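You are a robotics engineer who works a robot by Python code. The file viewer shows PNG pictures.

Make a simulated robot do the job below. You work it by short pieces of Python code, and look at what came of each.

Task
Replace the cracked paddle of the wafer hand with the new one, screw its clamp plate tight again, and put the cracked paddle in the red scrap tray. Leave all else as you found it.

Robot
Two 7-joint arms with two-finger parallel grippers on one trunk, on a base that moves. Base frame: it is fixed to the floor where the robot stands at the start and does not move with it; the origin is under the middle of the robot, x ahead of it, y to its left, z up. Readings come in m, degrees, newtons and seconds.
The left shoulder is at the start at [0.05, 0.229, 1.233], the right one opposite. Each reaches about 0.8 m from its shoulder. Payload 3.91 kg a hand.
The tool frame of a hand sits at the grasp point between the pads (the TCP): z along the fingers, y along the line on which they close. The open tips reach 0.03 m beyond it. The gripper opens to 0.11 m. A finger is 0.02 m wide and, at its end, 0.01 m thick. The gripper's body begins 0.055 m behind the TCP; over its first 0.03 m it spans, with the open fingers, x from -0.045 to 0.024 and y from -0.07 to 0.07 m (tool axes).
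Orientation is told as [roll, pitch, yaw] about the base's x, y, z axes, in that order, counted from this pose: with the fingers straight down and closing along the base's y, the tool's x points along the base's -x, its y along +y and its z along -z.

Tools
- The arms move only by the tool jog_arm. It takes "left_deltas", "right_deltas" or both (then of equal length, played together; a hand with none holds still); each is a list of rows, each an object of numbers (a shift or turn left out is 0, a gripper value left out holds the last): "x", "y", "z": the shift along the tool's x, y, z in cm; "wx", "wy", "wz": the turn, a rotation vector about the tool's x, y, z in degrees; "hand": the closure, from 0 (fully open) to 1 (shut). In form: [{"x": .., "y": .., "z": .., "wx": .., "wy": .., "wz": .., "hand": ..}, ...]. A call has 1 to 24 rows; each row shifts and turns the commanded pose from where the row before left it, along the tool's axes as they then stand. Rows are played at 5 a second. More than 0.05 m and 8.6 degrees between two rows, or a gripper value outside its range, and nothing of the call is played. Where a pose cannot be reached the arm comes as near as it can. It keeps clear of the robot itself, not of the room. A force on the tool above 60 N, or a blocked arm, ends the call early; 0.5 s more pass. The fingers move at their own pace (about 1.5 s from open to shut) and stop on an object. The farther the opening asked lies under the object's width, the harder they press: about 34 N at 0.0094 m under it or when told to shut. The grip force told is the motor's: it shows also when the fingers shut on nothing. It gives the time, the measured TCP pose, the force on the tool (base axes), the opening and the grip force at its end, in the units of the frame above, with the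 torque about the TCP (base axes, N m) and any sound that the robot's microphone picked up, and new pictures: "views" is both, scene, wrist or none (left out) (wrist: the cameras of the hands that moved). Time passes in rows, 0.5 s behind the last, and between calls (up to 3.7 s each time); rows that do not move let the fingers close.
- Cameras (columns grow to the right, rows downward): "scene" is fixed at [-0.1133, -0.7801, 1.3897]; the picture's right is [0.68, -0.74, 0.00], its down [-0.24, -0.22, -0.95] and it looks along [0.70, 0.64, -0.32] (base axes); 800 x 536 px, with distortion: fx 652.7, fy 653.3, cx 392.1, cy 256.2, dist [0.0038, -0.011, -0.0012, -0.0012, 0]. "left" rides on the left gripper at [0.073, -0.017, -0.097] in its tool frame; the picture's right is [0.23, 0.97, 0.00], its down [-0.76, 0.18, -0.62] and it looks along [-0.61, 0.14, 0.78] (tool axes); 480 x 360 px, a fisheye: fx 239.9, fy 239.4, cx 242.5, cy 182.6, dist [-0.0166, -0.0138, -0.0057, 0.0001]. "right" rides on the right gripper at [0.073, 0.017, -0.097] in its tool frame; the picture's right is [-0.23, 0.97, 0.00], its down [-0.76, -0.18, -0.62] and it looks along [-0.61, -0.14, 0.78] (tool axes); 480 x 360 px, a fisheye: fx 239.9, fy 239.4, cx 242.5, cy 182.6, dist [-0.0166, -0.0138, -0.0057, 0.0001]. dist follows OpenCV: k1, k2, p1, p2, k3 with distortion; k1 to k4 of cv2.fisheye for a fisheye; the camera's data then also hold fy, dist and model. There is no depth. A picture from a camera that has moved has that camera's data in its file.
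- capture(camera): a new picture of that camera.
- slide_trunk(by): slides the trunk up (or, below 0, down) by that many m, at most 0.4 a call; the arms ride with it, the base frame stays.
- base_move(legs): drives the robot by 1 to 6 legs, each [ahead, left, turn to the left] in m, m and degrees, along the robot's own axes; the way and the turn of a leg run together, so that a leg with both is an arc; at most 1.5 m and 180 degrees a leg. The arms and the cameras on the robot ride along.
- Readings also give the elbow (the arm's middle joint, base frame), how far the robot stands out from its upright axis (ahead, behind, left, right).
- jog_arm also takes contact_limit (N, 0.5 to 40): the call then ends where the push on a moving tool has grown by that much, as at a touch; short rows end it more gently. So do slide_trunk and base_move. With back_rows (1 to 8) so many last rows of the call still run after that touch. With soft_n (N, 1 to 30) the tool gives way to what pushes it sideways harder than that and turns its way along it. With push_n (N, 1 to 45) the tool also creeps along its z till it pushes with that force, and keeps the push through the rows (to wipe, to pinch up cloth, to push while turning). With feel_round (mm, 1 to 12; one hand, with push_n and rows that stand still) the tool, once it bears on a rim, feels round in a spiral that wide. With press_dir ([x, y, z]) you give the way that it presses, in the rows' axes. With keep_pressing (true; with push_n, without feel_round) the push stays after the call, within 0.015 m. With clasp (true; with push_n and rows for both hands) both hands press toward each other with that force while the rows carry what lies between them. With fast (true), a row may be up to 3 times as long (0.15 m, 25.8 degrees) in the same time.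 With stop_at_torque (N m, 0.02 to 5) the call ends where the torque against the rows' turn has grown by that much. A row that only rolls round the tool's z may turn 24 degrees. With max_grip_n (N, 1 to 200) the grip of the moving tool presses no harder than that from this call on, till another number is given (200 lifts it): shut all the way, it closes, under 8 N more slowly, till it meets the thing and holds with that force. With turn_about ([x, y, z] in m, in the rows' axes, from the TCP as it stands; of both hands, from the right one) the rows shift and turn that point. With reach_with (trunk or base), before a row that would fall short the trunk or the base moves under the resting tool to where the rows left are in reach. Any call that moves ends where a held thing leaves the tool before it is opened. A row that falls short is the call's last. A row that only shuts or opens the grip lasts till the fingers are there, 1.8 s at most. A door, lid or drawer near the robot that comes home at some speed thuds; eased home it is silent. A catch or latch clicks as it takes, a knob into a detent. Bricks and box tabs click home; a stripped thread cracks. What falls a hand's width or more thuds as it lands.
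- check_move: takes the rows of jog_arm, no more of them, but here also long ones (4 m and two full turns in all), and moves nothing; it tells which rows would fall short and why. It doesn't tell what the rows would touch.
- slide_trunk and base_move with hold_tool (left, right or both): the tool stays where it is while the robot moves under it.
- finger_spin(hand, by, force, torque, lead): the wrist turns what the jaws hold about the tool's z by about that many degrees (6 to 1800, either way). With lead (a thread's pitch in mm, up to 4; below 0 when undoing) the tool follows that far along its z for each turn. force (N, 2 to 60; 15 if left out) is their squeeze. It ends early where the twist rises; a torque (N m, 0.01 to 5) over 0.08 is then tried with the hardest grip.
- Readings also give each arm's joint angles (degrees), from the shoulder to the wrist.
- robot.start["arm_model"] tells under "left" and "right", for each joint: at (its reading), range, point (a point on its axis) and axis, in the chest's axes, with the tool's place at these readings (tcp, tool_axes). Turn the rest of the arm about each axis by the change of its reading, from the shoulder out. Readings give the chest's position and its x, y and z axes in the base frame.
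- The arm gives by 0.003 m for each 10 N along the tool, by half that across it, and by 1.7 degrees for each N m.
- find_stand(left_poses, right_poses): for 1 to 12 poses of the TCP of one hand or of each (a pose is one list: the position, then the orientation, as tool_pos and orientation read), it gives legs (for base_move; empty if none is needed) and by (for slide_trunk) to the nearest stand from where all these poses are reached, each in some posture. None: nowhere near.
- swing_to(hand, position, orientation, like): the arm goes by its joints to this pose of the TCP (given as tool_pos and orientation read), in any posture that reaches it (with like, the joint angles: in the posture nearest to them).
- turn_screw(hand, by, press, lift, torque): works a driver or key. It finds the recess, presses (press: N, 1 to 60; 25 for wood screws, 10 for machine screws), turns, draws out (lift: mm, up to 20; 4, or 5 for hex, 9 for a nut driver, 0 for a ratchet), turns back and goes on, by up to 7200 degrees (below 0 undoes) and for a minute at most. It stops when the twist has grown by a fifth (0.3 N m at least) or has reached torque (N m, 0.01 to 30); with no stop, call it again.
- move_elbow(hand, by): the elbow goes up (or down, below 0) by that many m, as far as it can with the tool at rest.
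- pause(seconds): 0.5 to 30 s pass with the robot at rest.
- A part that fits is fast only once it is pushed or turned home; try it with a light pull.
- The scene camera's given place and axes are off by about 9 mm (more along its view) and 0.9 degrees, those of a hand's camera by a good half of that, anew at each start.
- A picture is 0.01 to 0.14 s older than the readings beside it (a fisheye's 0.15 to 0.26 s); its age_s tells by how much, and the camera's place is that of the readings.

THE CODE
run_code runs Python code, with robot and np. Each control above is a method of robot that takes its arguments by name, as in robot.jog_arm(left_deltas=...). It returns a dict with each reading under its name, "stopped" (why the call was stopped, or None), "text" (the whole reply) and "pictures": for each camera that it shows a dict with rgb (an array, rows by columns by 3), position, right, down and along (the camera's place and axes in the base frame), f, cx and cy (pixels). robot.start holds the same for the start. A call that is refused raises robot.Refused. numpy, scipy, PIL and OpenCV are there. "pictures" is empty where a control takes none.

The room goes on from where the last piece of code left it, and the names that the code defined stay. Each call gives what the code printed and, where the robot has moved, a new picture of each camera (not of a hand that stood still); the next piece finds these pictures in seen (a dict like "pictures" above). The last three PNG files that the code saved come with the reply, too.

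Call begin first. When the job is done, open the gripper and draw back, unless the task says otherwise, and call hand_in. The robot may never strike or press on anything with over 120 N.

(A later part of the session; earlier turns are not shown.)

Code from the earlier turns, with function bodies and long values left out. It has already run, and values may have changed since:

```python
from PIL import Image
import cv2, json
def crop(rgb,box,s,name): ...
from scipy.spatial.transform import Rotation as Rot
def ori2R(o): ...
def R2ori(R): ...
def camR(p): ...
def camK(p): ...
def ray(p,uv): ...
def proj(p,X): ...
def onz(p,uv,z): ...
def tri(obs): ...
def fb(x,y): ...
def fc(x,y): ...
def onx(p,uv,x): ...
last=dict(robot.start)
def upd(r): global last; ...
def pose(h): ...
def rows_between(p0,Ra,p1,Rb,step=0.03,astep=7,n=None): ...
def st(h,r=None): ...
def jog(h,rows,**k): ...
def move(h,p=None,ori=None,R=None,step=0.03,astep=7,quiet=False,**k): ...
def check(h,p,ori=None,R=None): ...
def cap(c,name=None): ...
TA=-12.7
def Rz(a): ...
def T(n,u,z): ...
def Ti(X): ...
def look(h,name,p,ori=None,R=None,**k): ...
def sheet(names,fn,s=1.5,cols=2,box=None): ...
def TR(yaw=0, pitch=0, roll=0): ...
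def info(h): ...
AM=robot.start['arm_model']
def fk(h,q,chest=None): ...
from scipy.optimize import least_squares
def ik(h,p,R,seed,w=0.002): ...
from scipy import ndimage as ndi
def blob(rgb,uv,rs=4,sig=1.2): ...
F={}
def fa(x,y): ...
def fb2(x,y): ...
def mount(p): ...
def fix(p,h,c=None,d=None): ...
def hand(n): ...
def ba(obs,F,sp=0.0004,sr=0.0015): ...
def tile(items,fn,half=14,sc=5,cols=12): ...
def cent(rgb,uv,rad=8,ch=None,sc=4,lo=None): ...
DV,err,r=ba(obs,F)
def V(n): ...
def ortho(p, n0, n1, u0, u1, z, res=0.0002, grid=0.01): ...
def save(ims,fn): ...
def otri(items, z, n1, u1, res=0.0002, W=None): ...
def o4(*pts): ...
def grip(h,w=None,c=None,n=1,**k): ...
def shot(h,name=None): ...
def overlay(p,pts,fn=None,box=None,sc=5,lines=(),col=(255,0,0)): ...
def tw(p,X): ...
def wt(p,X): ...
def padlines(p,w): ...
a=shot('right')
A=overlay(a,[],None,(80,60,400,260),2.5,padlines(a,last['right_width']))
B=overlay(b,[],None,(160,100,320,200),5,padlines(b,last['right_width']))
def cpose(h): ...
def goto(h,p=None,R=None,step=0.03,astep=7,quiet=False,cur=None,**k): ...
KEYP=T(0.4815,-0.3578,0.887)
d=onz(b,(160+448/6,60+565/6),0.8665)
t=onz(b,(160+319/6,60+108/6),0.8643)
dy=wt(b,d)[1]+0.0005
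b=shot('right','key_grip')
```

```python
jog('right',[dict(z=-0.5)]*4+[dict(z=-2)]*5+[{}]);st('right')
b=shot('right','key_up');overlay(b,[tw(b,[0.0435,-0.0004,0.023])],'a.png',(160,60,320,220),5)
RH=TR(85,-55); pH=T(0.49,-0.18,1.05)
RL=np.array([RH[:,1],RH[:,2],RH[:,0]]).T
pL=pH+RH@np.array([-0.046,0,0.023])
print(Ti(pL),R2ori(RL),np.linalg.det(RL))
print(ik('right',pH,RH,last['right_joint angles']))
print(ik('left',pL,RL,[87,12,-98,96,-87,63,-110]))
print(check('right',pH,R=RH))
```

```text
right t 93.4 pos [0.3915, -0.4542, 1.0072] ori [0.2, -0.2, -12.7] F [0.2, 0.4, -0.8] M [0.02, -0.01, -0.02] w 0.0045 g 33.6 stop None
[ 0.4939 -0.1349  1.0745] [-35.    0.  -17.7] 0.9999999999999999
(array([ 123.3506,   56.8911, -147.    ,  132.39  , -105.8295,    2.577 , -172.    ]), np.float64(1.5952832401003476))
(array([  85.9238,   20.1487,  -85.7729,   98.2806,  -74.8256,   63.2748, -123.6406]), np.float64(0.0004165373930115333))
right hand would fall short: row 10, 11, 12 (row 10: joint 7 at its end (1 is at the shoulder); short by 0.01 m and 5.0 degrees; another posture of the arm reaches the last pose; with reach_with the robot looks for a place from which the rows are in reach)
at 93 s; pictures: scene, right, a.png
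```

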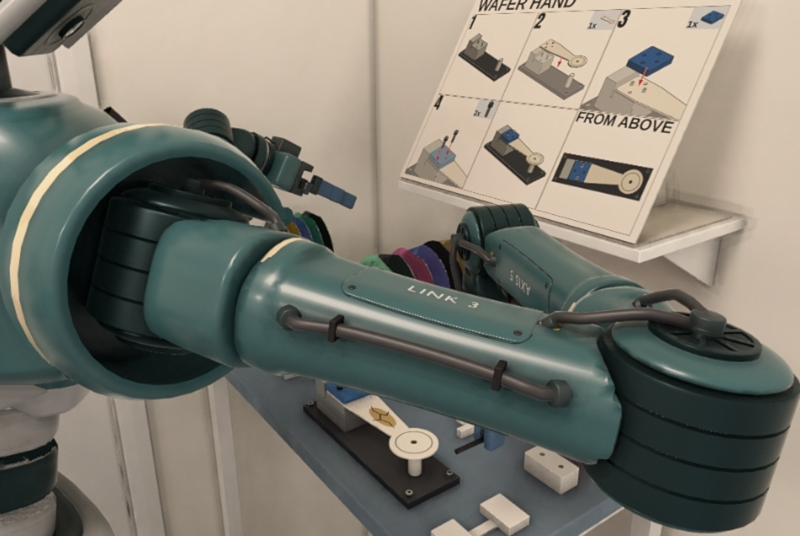

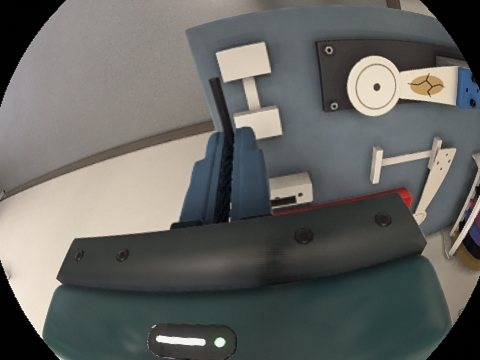

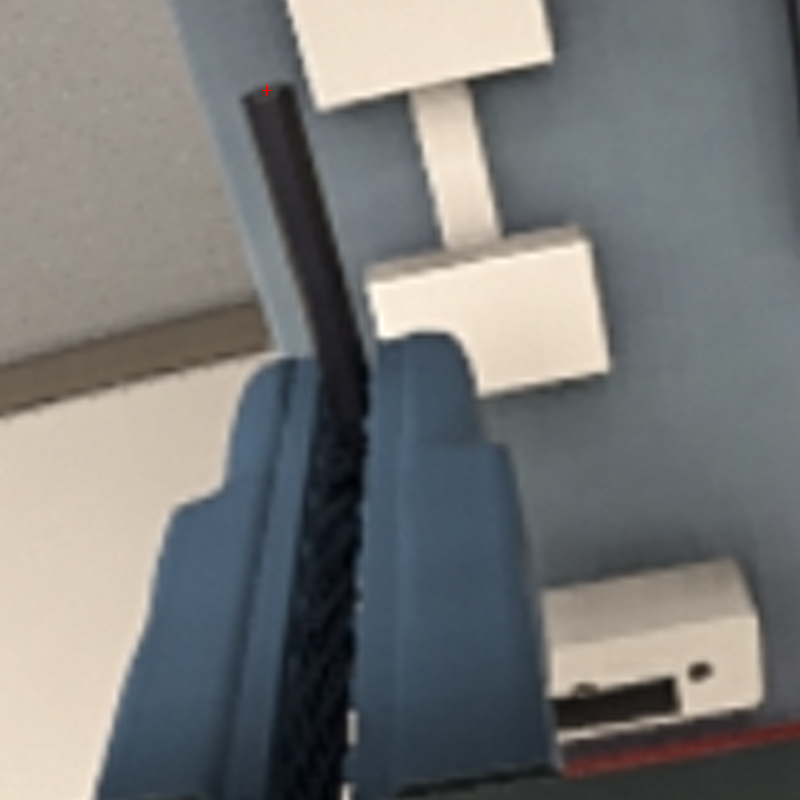

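```python
def ikpath(h,p,R,q0,n=6):
    p0,Ra,_=fk(h,q0); q=np.array(q0,float); rv=Rot.from_matrix(Ra.T@R).as_rotvec(); mm=999
    rg=np.array(AM[h]['range'])
    for t in np.linspace(0,1,n+1)[1:]:
        q,e=ik(h,p0+(p-p0)*t,Ra@Rot.from_rotvec(rv*t).as_matrix(),q)
        mm=min(mm,np.min(np.minimum(q-rg[:,0],rg[:,1]-q)))
    return q,e,mm
for yaw,pitch,pH in [(20,-70,T(0.55,-0.2,1.05)),(40,-70,T(0.53,-0.18,1.05)),(50,-60,T(0.52,-0.16,1.05)),(55,-45,T(0.50,-0.16,1.05)),(60,-60,T(0.5,-0.14,1.05)),(40,-60,T(0.53,-0.15,1.05))]:
    RH=TR(yaw,pitch)
    q,e,mm=ikpath('right',pH,RH,last['right_joint angles'])
    print(yaw,pitch,'R',np.round(q),round(e,3),round(mm),check('right',pH,R=RH)[:70])
    for sg in(1,-1):
        RL=np.array([sg*RH[:,1],sg*RH[:,2],RH[:,0]]).T
        pL=pH+RH@np.array([-0.046,0,0.023])
        q,e=ik('left',pL,RL,[87,12,-98,96,-87,63,-110 if sg>0 else 60]);print('    L',sg,np.round(q),round(e,3),'elb',Ti(fk('left',q)[2][3]),'wrist',Ti(fk('left',q)[2][5]))
```

```text
20 -70 R [ 121.   20. -147.  139. -164.   83.  -39.] 2.897 0 right hand would fall short: row 10, 11, 12 (row 10: joint 4, 5 at its
    L 1 [  84.   -9.  -73.   64.  -90.   99. -172.] 8.032 elb [0.3989 0.0844 1.2099] wrist [ 0.5696 -0.1548  1.2737]
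    L -1 [ 94. -23. -90.  28. -70. 101. -29.] 0.757 elb [0.3899 0.0109 1.2513] wrist [ 0.6378 -0.1589  1.2645]
40 -70 R [   0.   31.  -20.  140. -164.   56. -163.] 0.008 0 right hand would fall short: row 8 (row 8: joint 4 at its end (1 is at
    L 1 [  81.   -7.  -68.   61.  -90.  103. -172.] 1.22 elb [0.397  0.0996 1.1938] wrist [ 0.5965 -0.1136  1.2659]
    L -1 [ 91.  -6. -86.  56. -71.  94.   1.] 0.002 elb [0.3994 0.101  1.2424] wrist [ 0.6083 -0.1142  1.2639]
50 -60 R [  57.   61.  -77.  139. -158.   48. -124.] 0.0 2 every row is in reach
    L 1 [  86.    3.  -82.   64.  -67.   91. -171.] 0.002 elb [0.3922 0.1527 1.2162] wrist [ 0.6086 -0.0544  1.2429]
    L -1 [ 87.   3. -82.  64. -66.  91.   9.] 0.002 elb [0.3922 0.153  1.2182] wrist [ 0.6086 -0.0544  1.2429]
55 -45 R [  66.   58.  -76.  138. -132.   59. -137.] 0.0 4 every row is in reach
    L 1 [  78.   10.  -76.   69.  -61.   88. -169.] 0.002 elb [0.3776 0.1849 1.1733] wrist [ 0.605  -0.01    1.2007]
    L -1 [ 78.  10. -77.  69. -60.  87.  11.] 0.002 elb [0.3779 0.1856 1.176 ] wrist [ 0.605  -0.01    1.2006]
60 -60 R [  58.   60.  -77.  138. -150.   41. -134.] 0.0 2 every row is in reach
    L 1 [  86.   14.  -83.   80.  -67.   84. -157.] 0.001 elb [0.3748 0.2073 1.215 ] wrist [ 0.5689 -0.0206  1.2429]
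    L -1 [ 87.  14. -83.  80. -67.  83.  23.] 0.001 elb [0.3748 0.2077 1.2178] wrist [ 0.5689 -0.0206  1.2429]
40 -60 R [  40.   49.  -59.  138. -164.   65. -127.] 0.018 0 every row is in reach
    L 1 [  75.   -3.  -59.   62.  -90.  108. -172.] 2.554 elb [0.3894 0.1215 1.1617] wrist [ 0.6121 -0.0606  1.2491]
    L -1 [ 87.  -3. -82.  52. -67.  98.  -5.] 0.003 elb [0.3976 0.1213 1.222 ] wrist [ 0.6356 -0.0614  1.2429]
at 93 s; pictures: scene
```

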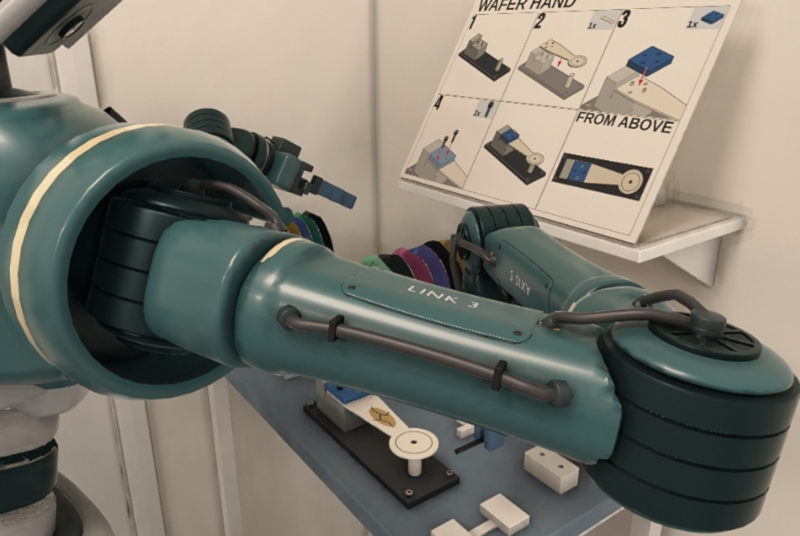

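```python
for yaw,pitch,pH in [(70,-60,T(0.49,-0.13,1.04)),(68,-65,T(0.49,-0.13,1.04)),(65,-65,T(0.49,-0.125,1.04))]:
    RH=TR(yaw,pitch)
    q,e,mm=ikpath('right',pH,RH,last['right_joint angles'])
    print(yaw,pitch,'R',np.round(q),round(e,3),round(mm),check('right',pH,R=RH)[:70])
    RL=np.array([RH[:,1],RH[:,2],RH[:,0]]).T
    pL=pH+RH@np.array([-0.046,0,0.023])
    q,e=ik('left',pL,RL,[87,12,-98,96,-87,63,-110]);print('    L',np.round(q),round(e,3),'elb',Ti(fk('left',q)[2][3]),'wrist',Ti(fk('left',q)[2][5]))
RH=TR(68,-65);pH=T(0.49,-0.13,1.04)
move('right',T(0.48,-0.22,1.03),R=TR(25,-15));info('right')
print(check('right',pH,R=RH))
```

```text
70 -60 R [  59.   60.  -79.  134. -137.   32. -151.] 0.0 3 every row is in reach
    L [  86.   21.  -85.   91.  -70.   76. -145.] 0.001 elb [0.3582 0.2405 1.2138] wrist [ 0.5371 -0.0004  1.2329]
68 -65 R [  55.   61.  -78.  135. -150.   28. -142.] 0.0 2 every row is in reach
    L [  89.   18.  -86.   90.  -71.   78. -144.] 0.001 elb [0.365  0.2292 1.2278] wrist [ 0.5351 -0.0182  1.2442]
65 -65 R [  53.   59.  -78.  136. -156.   32. -135.] 0.0 1 every row is in reach
    L [  88.   18.  -86.   89.  -71.   80. -148.] 0.001 elb [0.3657 0.228  1.2265] wrist [ 0.5409 -0.0158  1.2442]
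right t 94.9 pos [0.4218, -0.3221, 1.0297] ori [0.5, -14.8, 12.2] F [0.0, 0.0, -0.9] M [0.01, -0.02, -0.02] w 0.0045 g 34.1 stop None
   q [73.6, 51.5, -77.3, 133.7, -111.1, 90.8, -112.7] elbow(T) [ 0.4359 -0.5418  1.1801] chest z 1.2348
every row is in reach
at 95 s; pictures: scene, right
```

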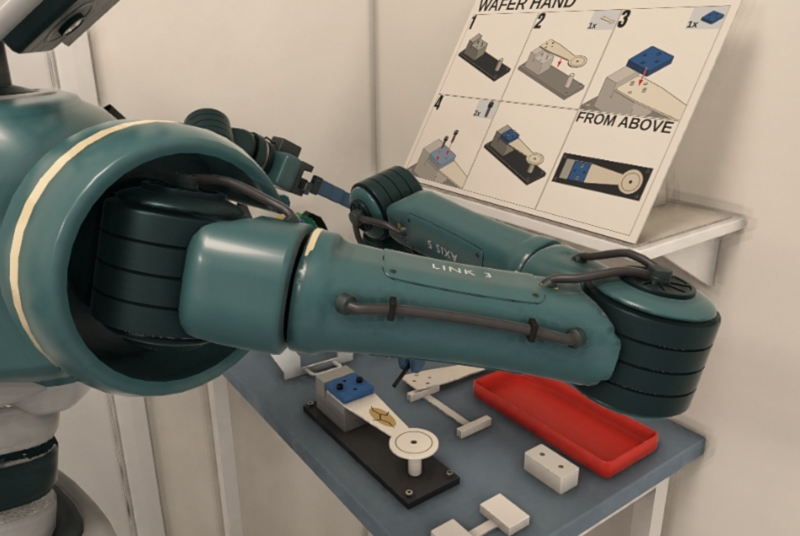

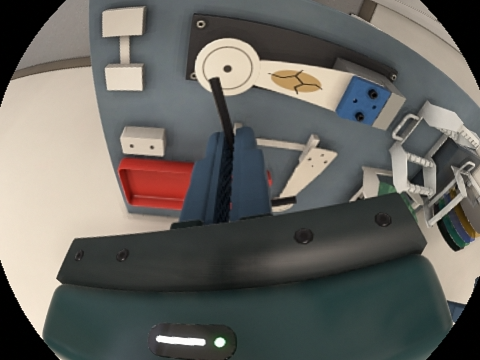

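```python
move('right',pH,R=RH);info('right')
RL=np.array([RH[:,1],RH[:,2],RH[:,0]]).T
pL=pH+RH@np.array([-0.046,0,0.023])
pre=pL-RL[:,2]*0.07; print(Ti(pre))
for p,R in [(T(0.55,0.02,1.15),TR(0,-50)),(T(0.52,-0.03,1.14),TR(0,-25)),(pre,RL)]:
    c=check('left',p,R=R)
    if 'every row' not in c: print(c);break
    move('left',p,R=R);info('left')
```

```text
right t 97.3 pos [0.4473, -0.2336, 1.0413] ori [-0.8, -64.8, 56.2] F [0.2, -0.2, -0.1] M [-0.04, -0.02, 0.01] w 0.0045 g 33.9 stop None
   q [55.5, 61.2, -79.5, 135.1, -150.7, 28.1, -140.9] elbow(T) [ 0.3818 -0.5868  1.1431] chest z 1.2348
[ 0.5162 -0.0652  1.1354]
left t 98.5 pos [0.5423, -0.1022, 1.1521] ori [-0.3, -50.3, -12.0] F [0.0, -0.4, 0.3] M [-0.03, -0.01, 0.0] w 0.1098 g 0.1 stop None
   q [60.0, 23.1, -50.3, 123.1, -150.9, 101.8, -127.2] elbow(T) [0.3163 0.2462 1.0967] chest z 1.2324
left t 100.5 pos [0.5032, -0.1426, 1.1359] ori [0.2, -25.0, -13.2] F [-0.3, -1.0, -0.1] M [0.02, 0.01, 0.0] w 0.1098 g 0.1 stop None
   q [74.8, 16.6, -59.4, 110.8, -121.5, 110.8, -115.5] elbow(T) [0.3599 0.2237 1.1612] chest z 1.2321
left t 102.4 pos [0.488, -0.1782, 1.1356] ori [-25.3, 0.5, -34.5] F [1.0, 0.1, 0.3] M [0.0, -0.01, -0.01] w 0.1098 g 0.1 stop None
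   q [79.5, 15.6, -61.2, 87.0, -80.7, 100.4, -141.5] elbow(T) [0.3671 0.2158 1.1879] chest z 1.2317
at 102 s; pictures: scene, right, left
```

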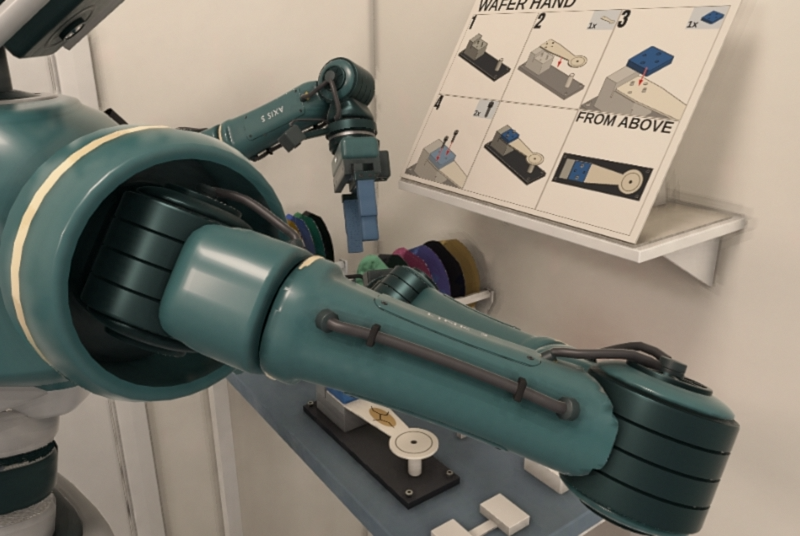

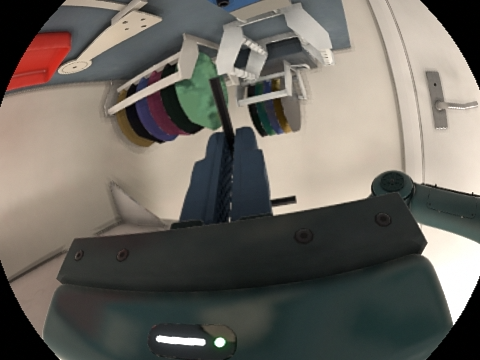

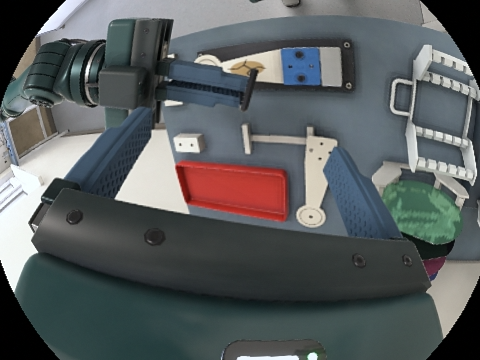

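```python
a=shot('right','ho_r');b=shot('left','ho_l1')
def onu(p,uv,u):
    d=Ti(ray(p,uv));o=Ti(p['position']);return o+d*(u-o[1])/d[1]
print('handle',onu(a,(441,105),0.40),onu(a,(476,105),0.35))
keyR=np.array([[0.0435,-0.0004,0.023],[-0.049,-0.0004,0.023],[-0.049,0.033,0.023]])
grip('left',0.03)
b=shot('left','ho_l1')
overlay(b,[],'a.png',(150,30,330,200),6,[tw(a,keyR)]+padlines(b,last['left_width']))
print(wt(b,tw(a,keyR)))
```

```text
handle [0.1755 0.4    1.0186] [0.0725 0.35   1.0184]
left t 104.0 pos [0.4882, -0.1784, 1.1354] ori [-25.3, 0.3, -34.4] F [-0.4, -1.1, 1.5] M [-0.01, -0.02, -0.02] w 0.0308 g 0.1 stop None
[[0.0012 0.0016 0.161 ]
 [0.0021 0.0017 0.0685]
 [0.0355 0.0019 0.0688]]
at 104 s; pictures: scene, left, a.png
```

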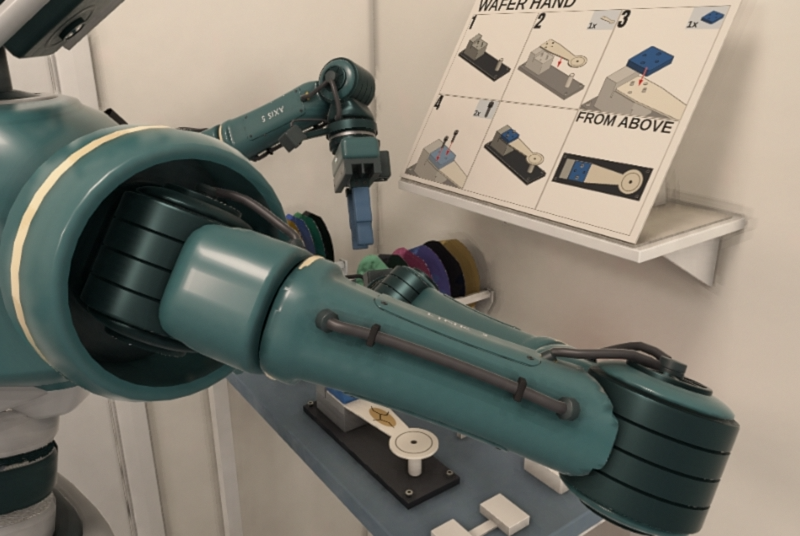

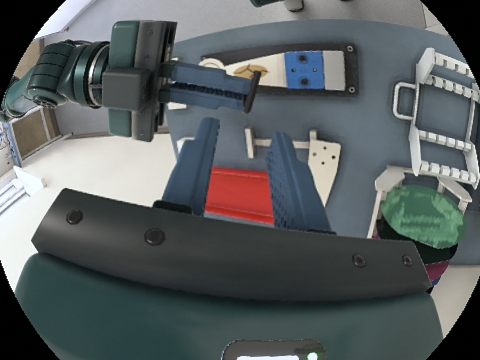

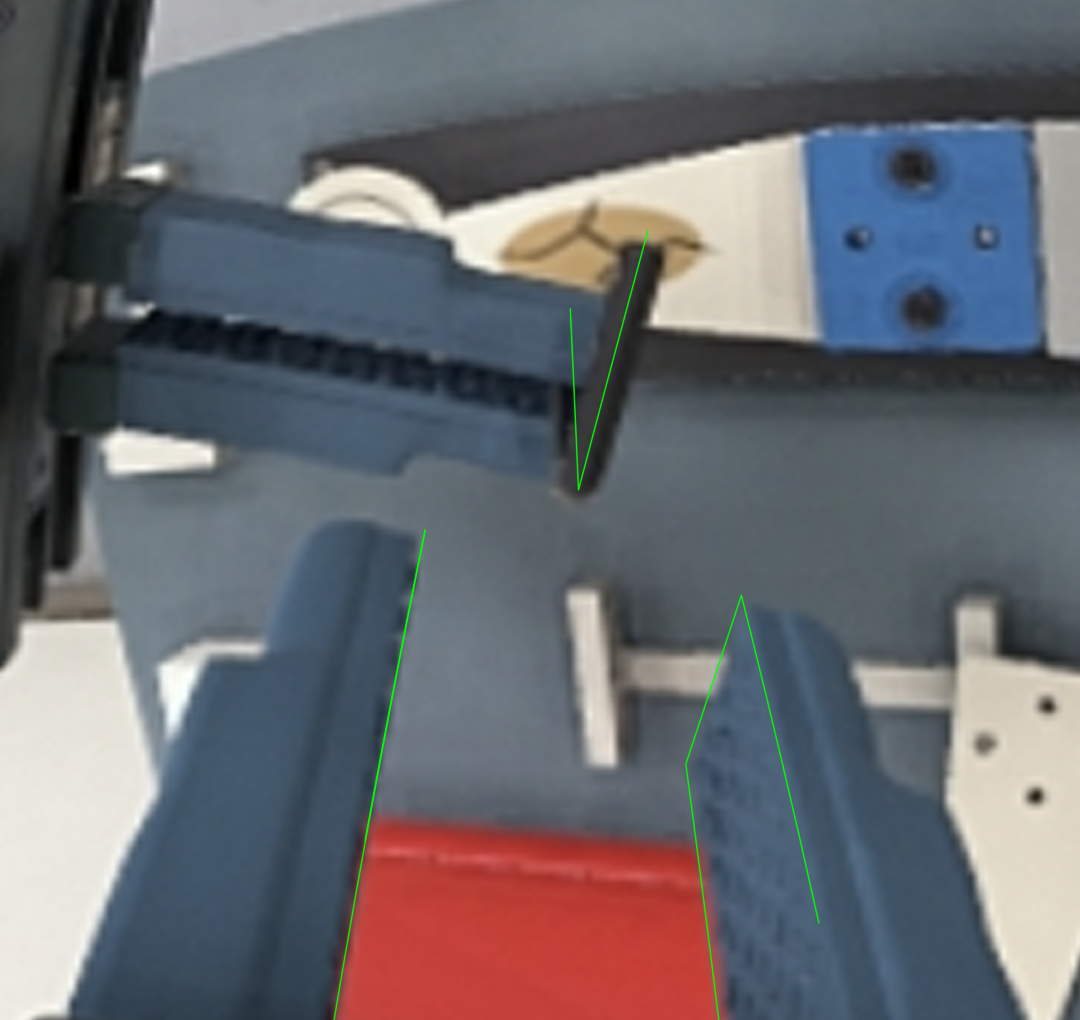

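```python
jog('left',[dict(x=0.1,y=0.18,z=1.0),dict(z=1.5),dict(z=1.0),{},{}]);st('left')
a=shot('right','ho_r2');b=shot('left','ho_l2')
A=overlay(b,[],None,(170,50,320,200),6,[tw(a,keyR)]+padlines(b,last['left_width']))
print(wt(b,tw(a,keyR)))
B=overlay(a,[],None,(180,60,330,210),6,[tw(a,keyR)])
save([A,B],'a.png')
```

```text
left t 105.1 pos [0.4797, -0.1868, 1.1039] ori [-25.3, 0.3, -34.4] F [-0.3, 0.1, 0.0] M [-0.02, -0.01, -0.01] w 0.0308 g 0.1 stop None
[[-0.0008 -0.0011  0.1258]
 [ 0.0001 -0.0012  0.0333]
 [ 0.0335 -0.0011  0.0336]]
at 105 s; pictures: scene, left, a.png
```

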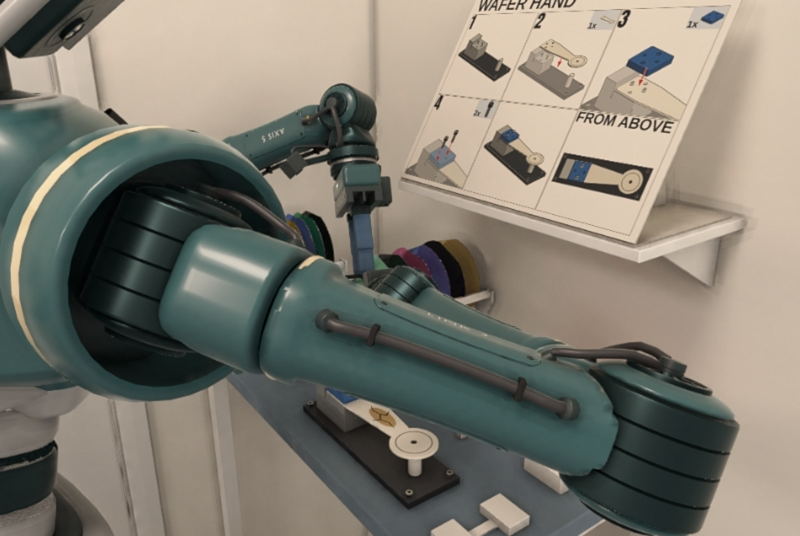

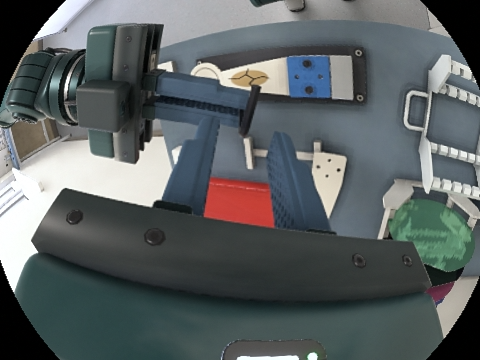

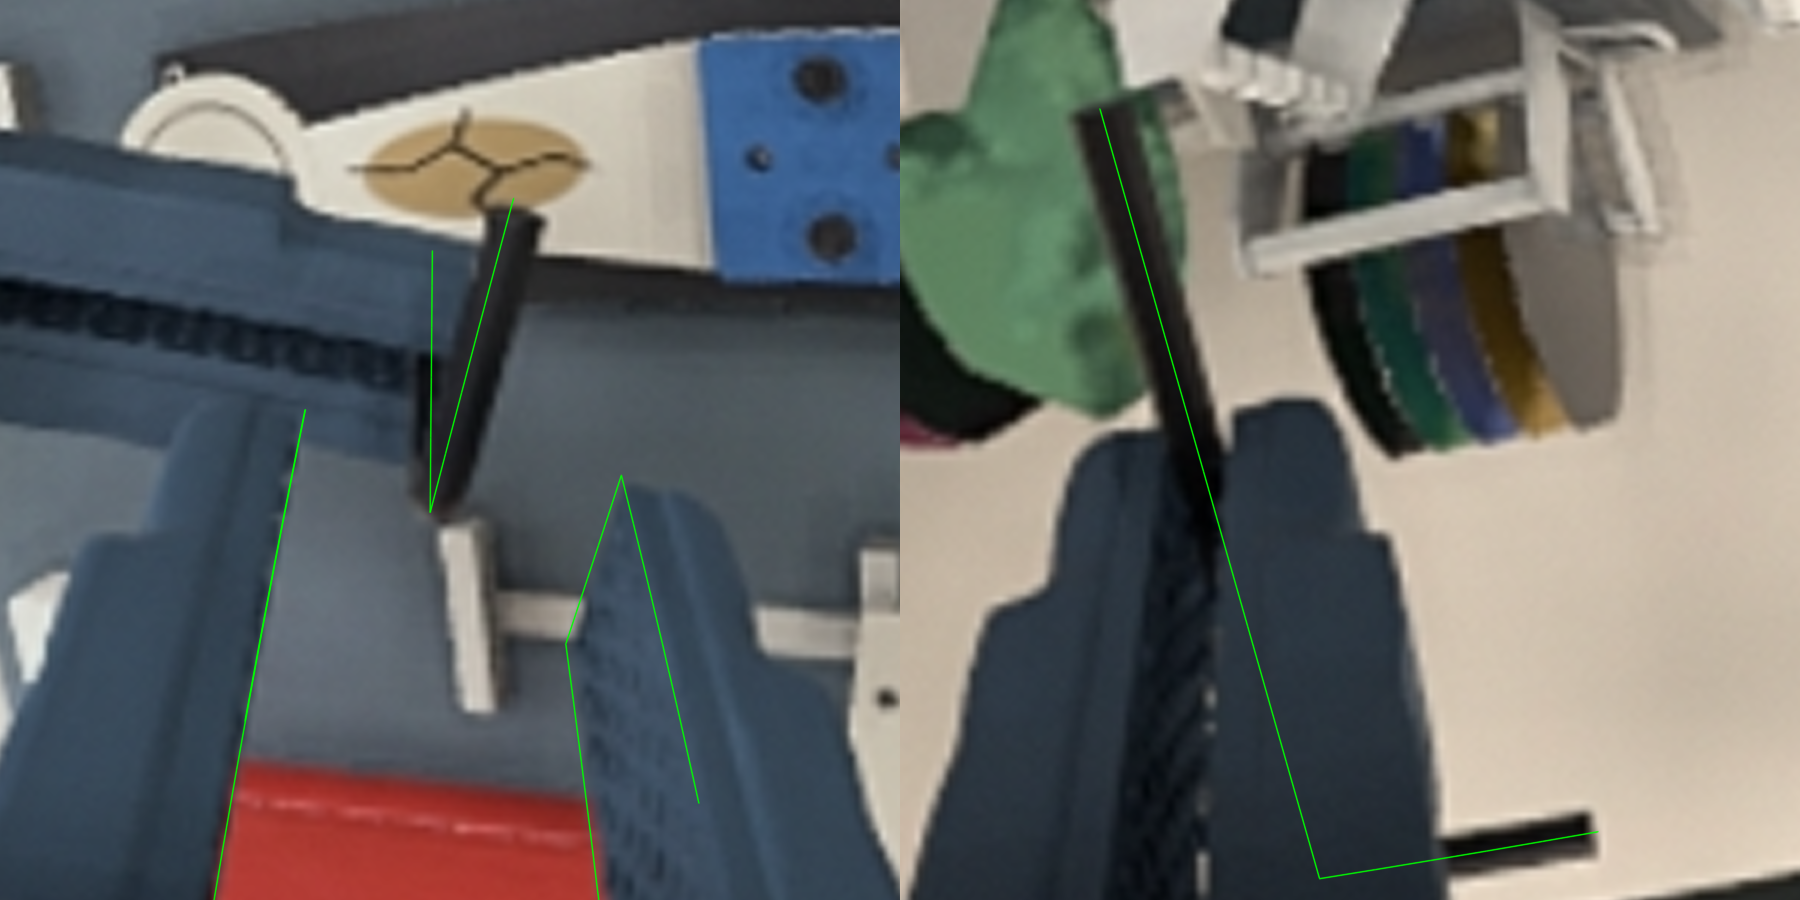

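```python
jog('left',[dict(y=-0.07,z=0.7)]+[dict(z=0.7)]*4+[{},{}],contact_limit=5);st('left')
grip('left',0.012);st('right')
a=shot('right','ho_r3');b=shot('left','ho_l3')
A=overlay(b,[],None,(170,60,320,220),6,[tw(a,keyR)]+padlines(b,last['left_width']))
print(wt(b,tw(a,keyR)))
B=overlay(a,[],None,(180,60,330,220),6,[tw(a,keyR)])
save([A,B],'a.png')
```

```text
left t 107.1 pos [0.4692, -0.2002, 1.0716] ori [-25.3, 0.3, -34.4] F [0.0, -0.4, -0.6] M [-0.04, 0.02, 0.01] w 0.0308 g 0.1 stop None
left t 107.9 pos [0.4694, -0.2, 1.0716] ori [-25.1, 0.2, -34.4] F [0.8, 0.0, 0.1] M [-0.01, 0.01, 0.0] w 0.0128 g 0.1 stop None
right t 107.9 pos [0.4478, -0.2337, 1.0411] ori [-0.6, -64.9, 55.9] F [0.0, -0.5, -0.8] M [0.01, -0.01, 0.01] w 0.0045 g 34.3 stop None
[[-0.0016  0.0003  0.0906]
 [-0.0009  0.0004 -0.0019]
 [ 0.0325  0.0006 -0.0016]]
at 108 s; pictures: scene, left, a.png
```

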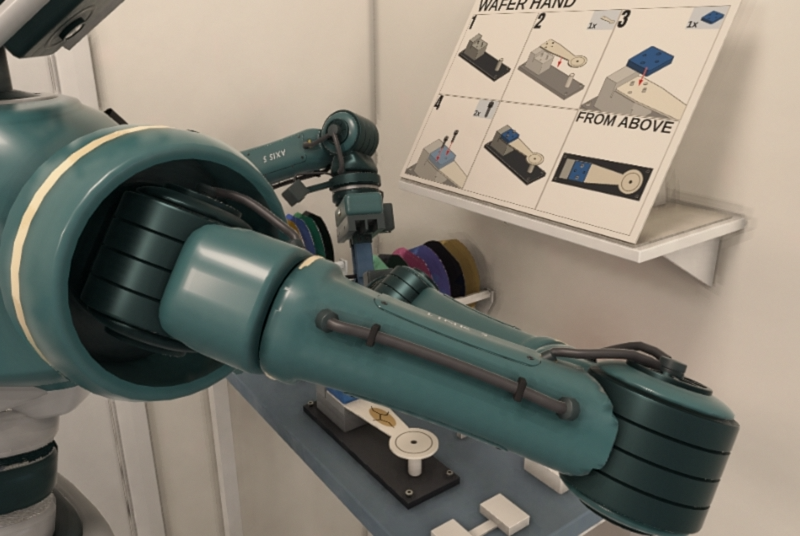

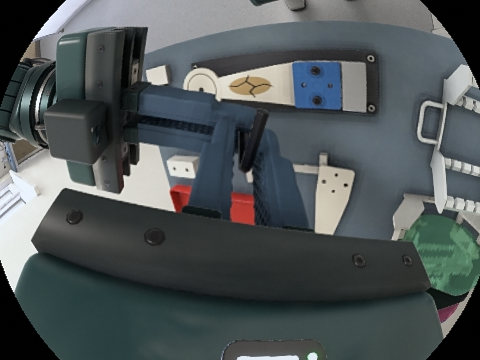

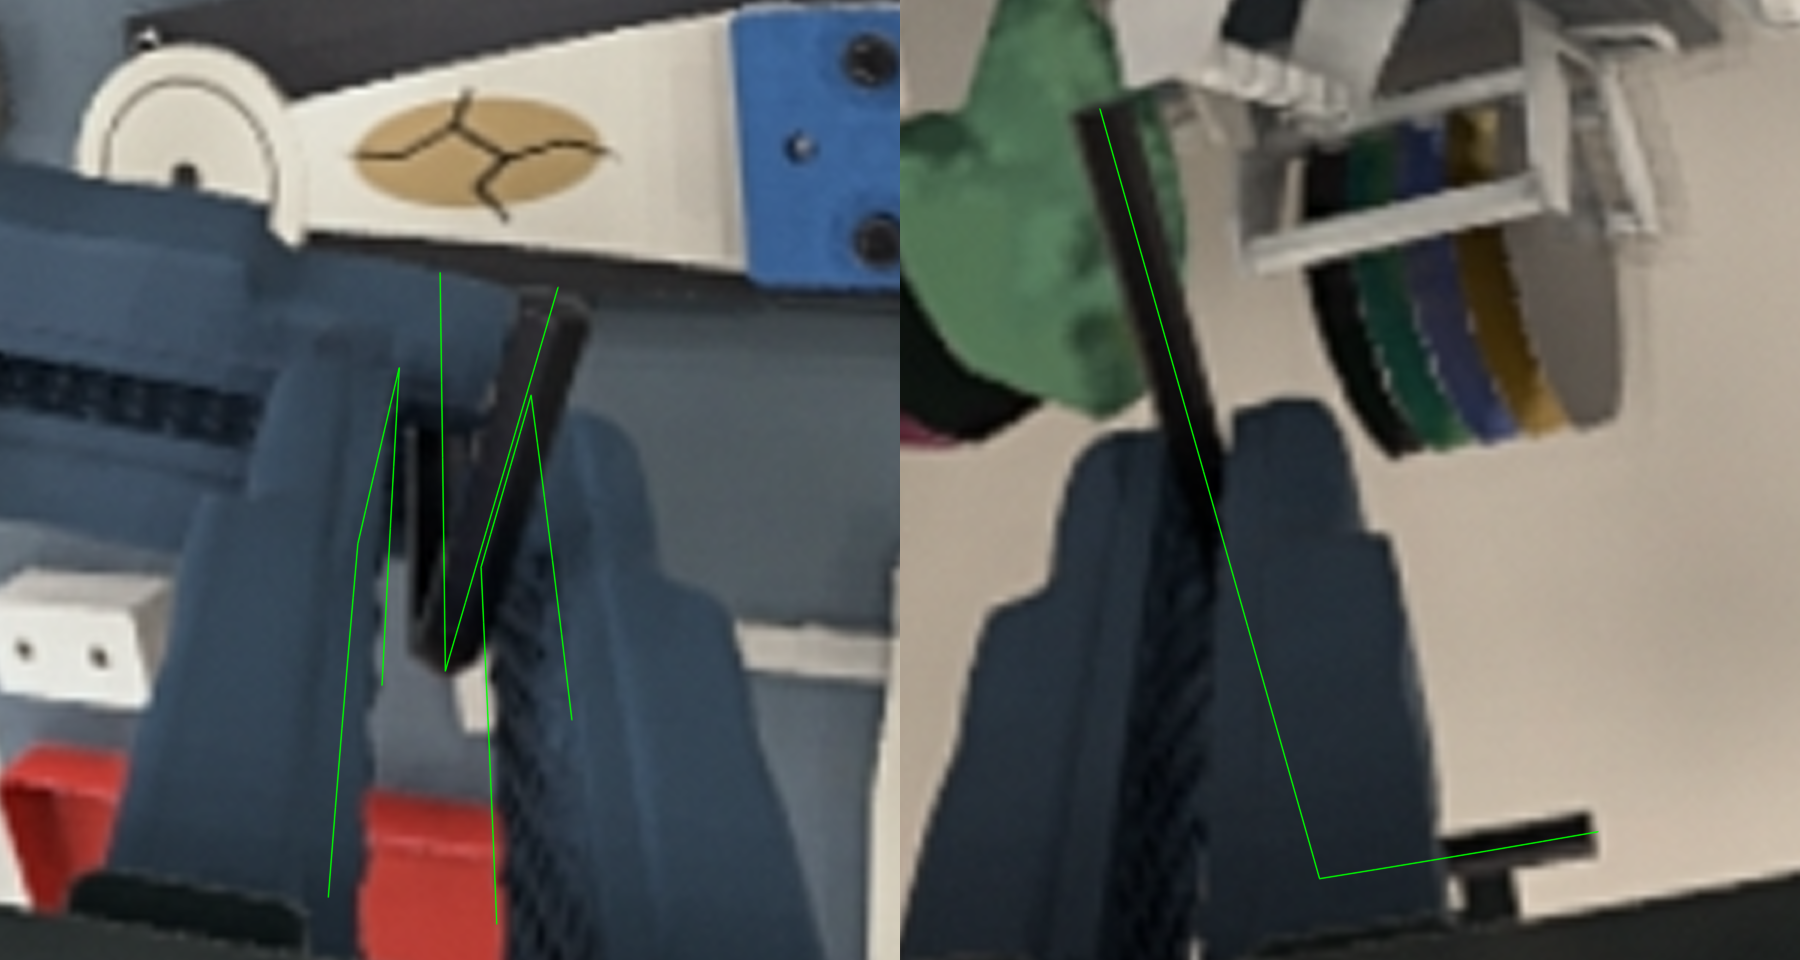

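```python
jog('left',[dict(x=-0.15),{},{}]);st('left')
a=shot('right','ho_r4');b=shot('left','ho_l4');print(wt(b,tw(a,keyR)))
grip('left',c=1.0,n=3);st('right')
HO=dict(r=pose('right'),l=pose('left'),qr=last['right_joint angles'],ql=last['left_joint angles'])
if last['left_grasp_force']>25 and 0.002<last['left_width']<0.006:
    grip('right',0.024,n=2)
    jog('right',[dict(z=-1.0)]*2+[dict(z=-2)]*2+[{}]);st('right');st('left')
a=shot('right','ho_r5');b=shot('left','ho_l5')
keyL=np.array([[0,0,0.0906],[0,0,-0.0019],[0.033,0,-0.0019]])
A=overlay(b,[],None,(170,60,320,220),6,[tw(b,keyL)])
B=overlay(a,[],None,(180,20,330,180),6,[tw(b,keyL)])
save([A,B],'a.png')
```

```text
left t 108.6 pos [0.4703, -0.2019, 1.0719] ori [-25.1, 0.2, -34.4] F [0.1, 0.5, 0.5] M [0.0, 0.03, 0.0] w 0.0128 g 0.0 stop None
[[ 0.001  -0.      0.0902]
 [ 0.0019  0.0004 -0.0023]
 [ 0.0353  0.0005 -0.002 ]]
left t 109.8 pos [0.4703, -0.2019, 1.0718] ori [-25.1, 0.2, -34.4] F [0.8, 0.7, -0.8] M [-0.02, 0.01, -0.01] w 0.0042 g 34.2 stop None
right t 109.8 pos [0.4478, -0.2337, 1.0412] ori [-0.6, -64.9, 55.9] F [0.7, 0.4, -1.4] M [0.01, -0.02, 0.0] w 0.0045 g 34.2 stop None
right t 111.0 pos [0.4478, -0.2337, 1.0412] ori [-0.5, -64.8, 56.0] F [-0.1, 0.0, -0.6] M [-0.01, -0.02, -0.01] w 0.0236 g 0.1 stop None
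right t 112.2 pos [0.416, -0.2762, 1.0676] ori [-0.7, -64.8, 56.1] F [-0.1, 0.9, -0.5] M [0.0, 0.0, 0.02] w 0.0236 g 0.1 stop None
left t 112.2 pos [0.4702, -0.2019, 1.0717] ori [-25.1, 0.2, -34.4] F [-0.8, 0.1, 0.2] M [0.0, 0.03, 0.02] w 0.0042 g 34.1 stop None
at 112 s; pictures: scene, right, left, a.png
```

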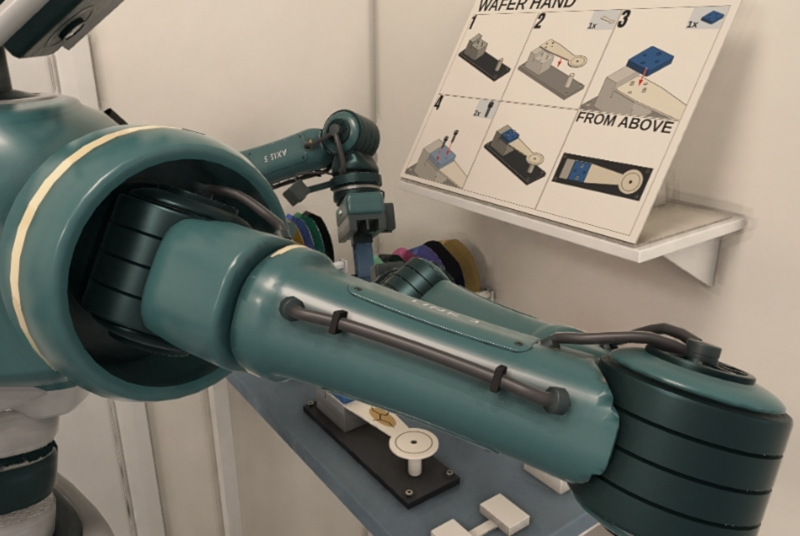

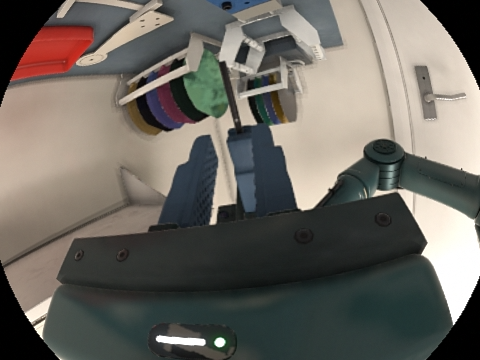

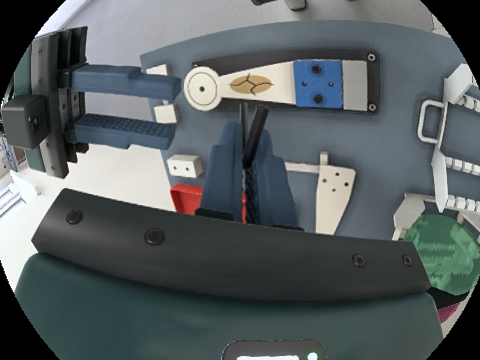

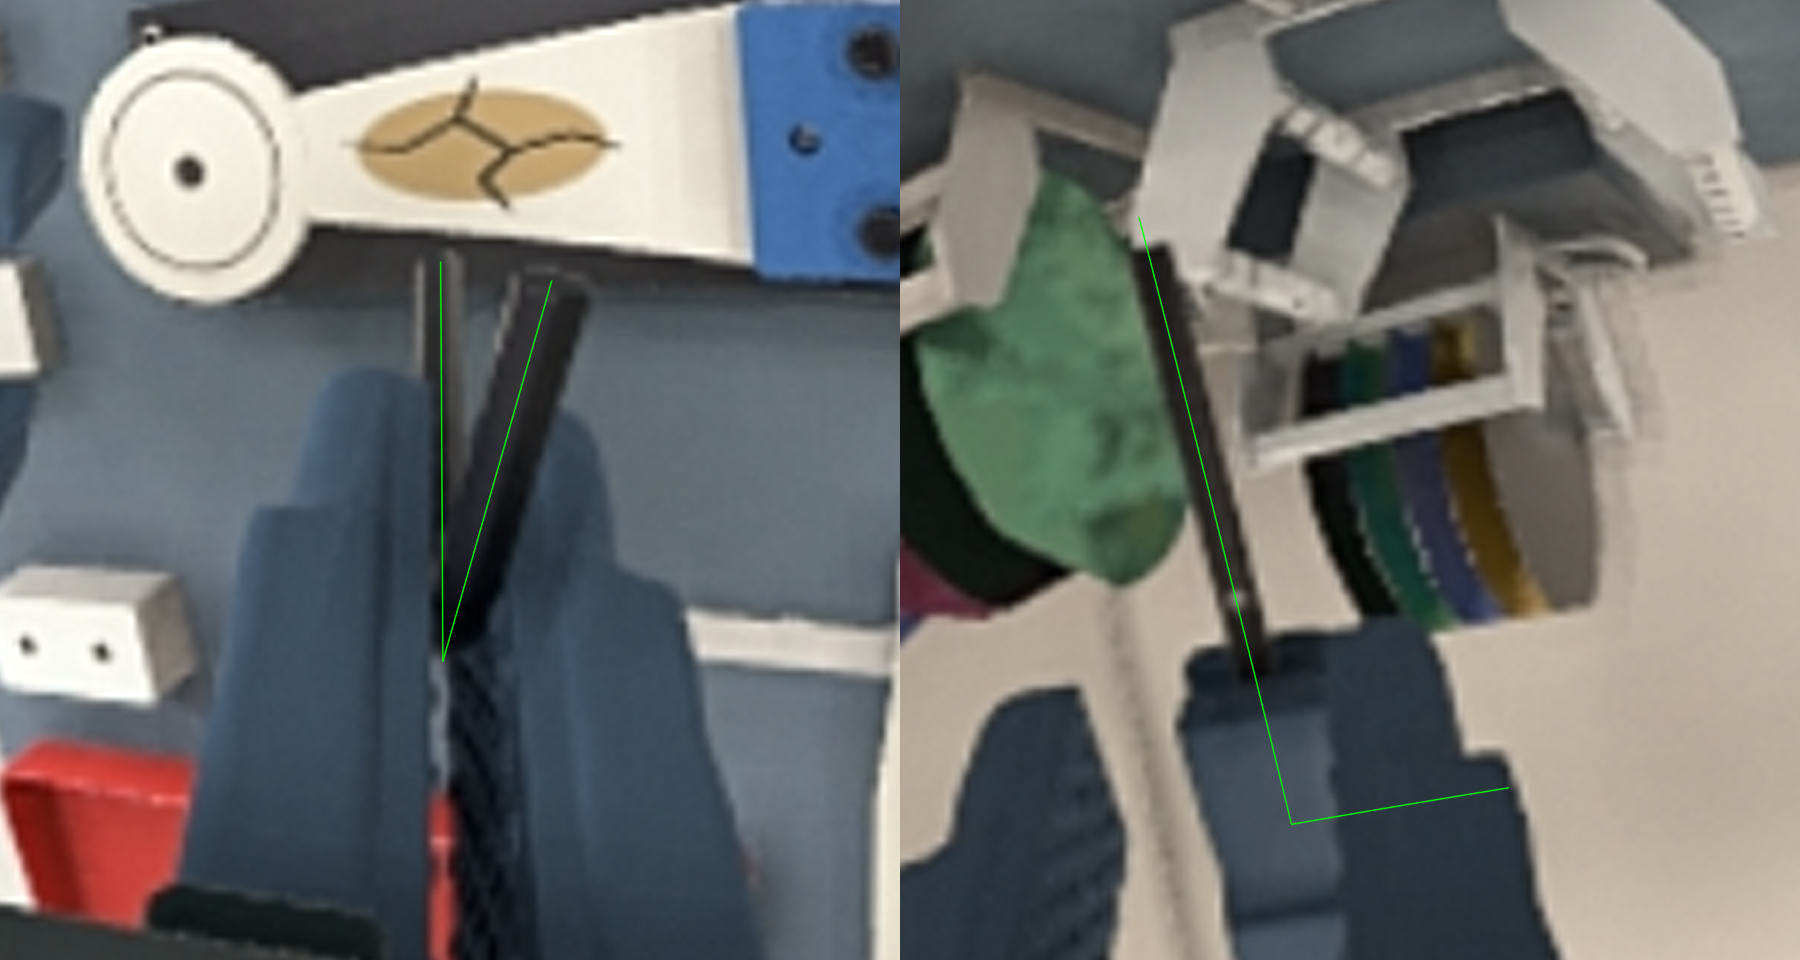

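```python
LM=['D','P1','P2','B1','B2','B3','H1','H2']
def detect(p,k,X=None,uv=None):
    X=F[k] if X is None else X
    if uv is None: uv=proj(p,X)
    if not(8<uv[0]<472 and 8<uv[1]<352): return None
    dist=np.linalg.norm(X-p['position']); sc=0.2/dist
    if k[0]=='B':
        g=p['rgb'].astype(float).mean(2); sg=1.2*max(1,sc)
        # ring filter: bright ring, dark centre
        Rg=ndi.gaussian_filter(g,3.0*sc)-ndi.gaussian_filter(g,6*sc)+ (ndi.gaussian_filter(g,2.2*sc)-ndi.gaussian_filter(g,0.9*sc))
        x,y=int(round(uv[0])),int(round(uv[1])); w=Rg[y-5:y+6,x-5:x+6]; iy,ix=np.unravel_index(w.argmax(),w.shape)
        if w.max()<12: return None
        b,v=blob(p['rgb'],(x-5+ix,y-5+iy),1,sg)
        return b if v>0.08 else None
    rad=int(round({'D':10,'P':8,'S':14,'H':6,'N':5}[k[0]]*max(0.8,sc*0.9)))
    b,v=blob(p['rgb'],uv,4,{'D':2.5,'P':2.0,'S':4.0,'H':1.3,'N':1.3}[k[0]]*max(0.8,sc))
    if b is None or v<0.06: return None
    c=cent(p['rgb'],b,rad,'b' if k[0] in 'PS' else None)
    if c is not None: c=cent(p['rgb'],c,rad,'b' if k[0] in 'PS' else None)
    return c
def locate(h,name=None,lm=None,verbose=True,raw=None):
    raw=cap(h,name) if raw is None else raw
    p=fix(raw,h); lm=LM if lm is None else lm
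    d0=np.r_[0.4*(raw['tcp']-p['tcp']),0.4*Rot.from_matrix(raw['R']@p['R'].T).as_rotvec()]
    p=fix(raw,h,None,d0)
    o={k:detect(p,k) for k in lm}; o={k:v for k,v in o.items() if v is not None}
    d=d0
    while o:
        ks=list(o)
        def f(d):
            q=fix(raw,h,None,d)
            return np.r_[((proj(q,[F[k] for k in ks]).reshape(-1,2)-np.array([o[k] for k in ks]))/0.25).ravel(),(d-d0)/np.array([.0007]*3+[.002]*3)]
        d=least_squares(f,d0,loss='soft_l1',x_scale=1e-3).x
        e=np.linalg.norm(f(d)[:-6].reshape(-1,2),axis=1)*0.25
        if e.max()<0.9: break
        o.pop(ks[e.argmax()]); d=d0
    q=fix(raw,h,None,d); q['obs']=o
    if name: DV[name]=d; LOC[name]=q
    if verbose: print('  loc',h,'T',Ti(q['tcp']),'ori',np.round(R2ori(Rz(-TA)@q['R']),2),'corr mm',np.round((d-d0)[:3]*1000,1),'lm',{k:round(float(np.linalg.norm(proj(q,F[k])-o[k])),1) for k in o})
    return q
LOC={}
grip('right',0.08)
move('right',T(0.47,-0.24,1.0),R=TR(65,-35));info('right')
TIP=np.array([0.0003,0,0.0897])
S1=F['S1'].copy();S2=F['S2'].copy();ZH=0.9190
RK=TR(20)
pk=np.r_[S1[:2],ZH+0.03]-RK@TIP
print(check('left',pk,R=RK))
move('left',pk+[0,0,0.02],R=RK);move('left',pk,R=RK);info('left')
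b=locate('left','s1a');a=locate('right','rs1a')
def near(p,X,half=40,sc=8,**k):
    c=proj(p,X);return overlay(p,box=(c[0]-half,c[1]-half,c[0]+half,c[1]+half),sc=sc,**k)
save([near(q,S1+[0,0,0.015],pts=[tw(b,TIP),np.r_[S1[:2],ZH],np.r_[S2[:2],ZH]]) for q in (b,a)],'a.png')
```

```text
right t 113.6 pos [0.4164, -0.2767, 1.0681] ori [-0.7, -64.8, 56.1] F [0.8, -0.7, -0.3] M [-0.02, 0.02, 0.03] w 0.0803 g 0.0 stop None
right t 115.1 pos [0.4068, -0.3382, 0.998] ori [-0.1, -35.3, 52.4] F [0.1, 0.3, 0.5] M [0.04, 0.0, 0.01] w 0.0803 g 0.1 stop None
   q [70.1, 74.7, -88.4, 139.4, -117.3, 48.6, -162.1] elbow(T) [ 0.3444 -0.6257  1.1985] chest z 1.2317
every row is in reach
left t 117.0 pos [0.4407, -0.1797, 1.0597] ori [0.0, 0.0, 7.3] F [0.0, 0.1, 0.1] M [0.02, 0.0, -0.04] w 0.0042 g 33.4 stop None
left t 117.7 pos [0.4362, -0.1796, 1.0375] ori [-0.1, 0.0, 7.2] F [-0.2, -0.7, -0.4] M [0.0, -0.04, 0.02] w 0.0042 g 33.9 stop None
   q [81.7, 13.5, -82.1, 103.0, -96.5, 97.4, -84.1] elbow(T) [0.3731 0.2051 1.1922] chest z 1.2316
  loc left T [ 0.4651 -0.0793  1.0379] ori [-0.09  0.06 19.93] corr mm [-0.   1.6  0.2] lm {'D': 0.1, 'P1': 0.1, 'B3': 0.1, 'H1': 0.0, 'H2': 0.1}
  loc right T [ 0.4709 -0.2403  0.9986] ori [  0.02 -35.06  64.96] corr mm [-0.1  0.5  0.7] lm {'D': 0.2, 'P1': 0.0, 'B2': 0.2, 'H1': 0.2, 'H2': 0.0}
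at 118 s; pictures: scene, right, left, a.png
```

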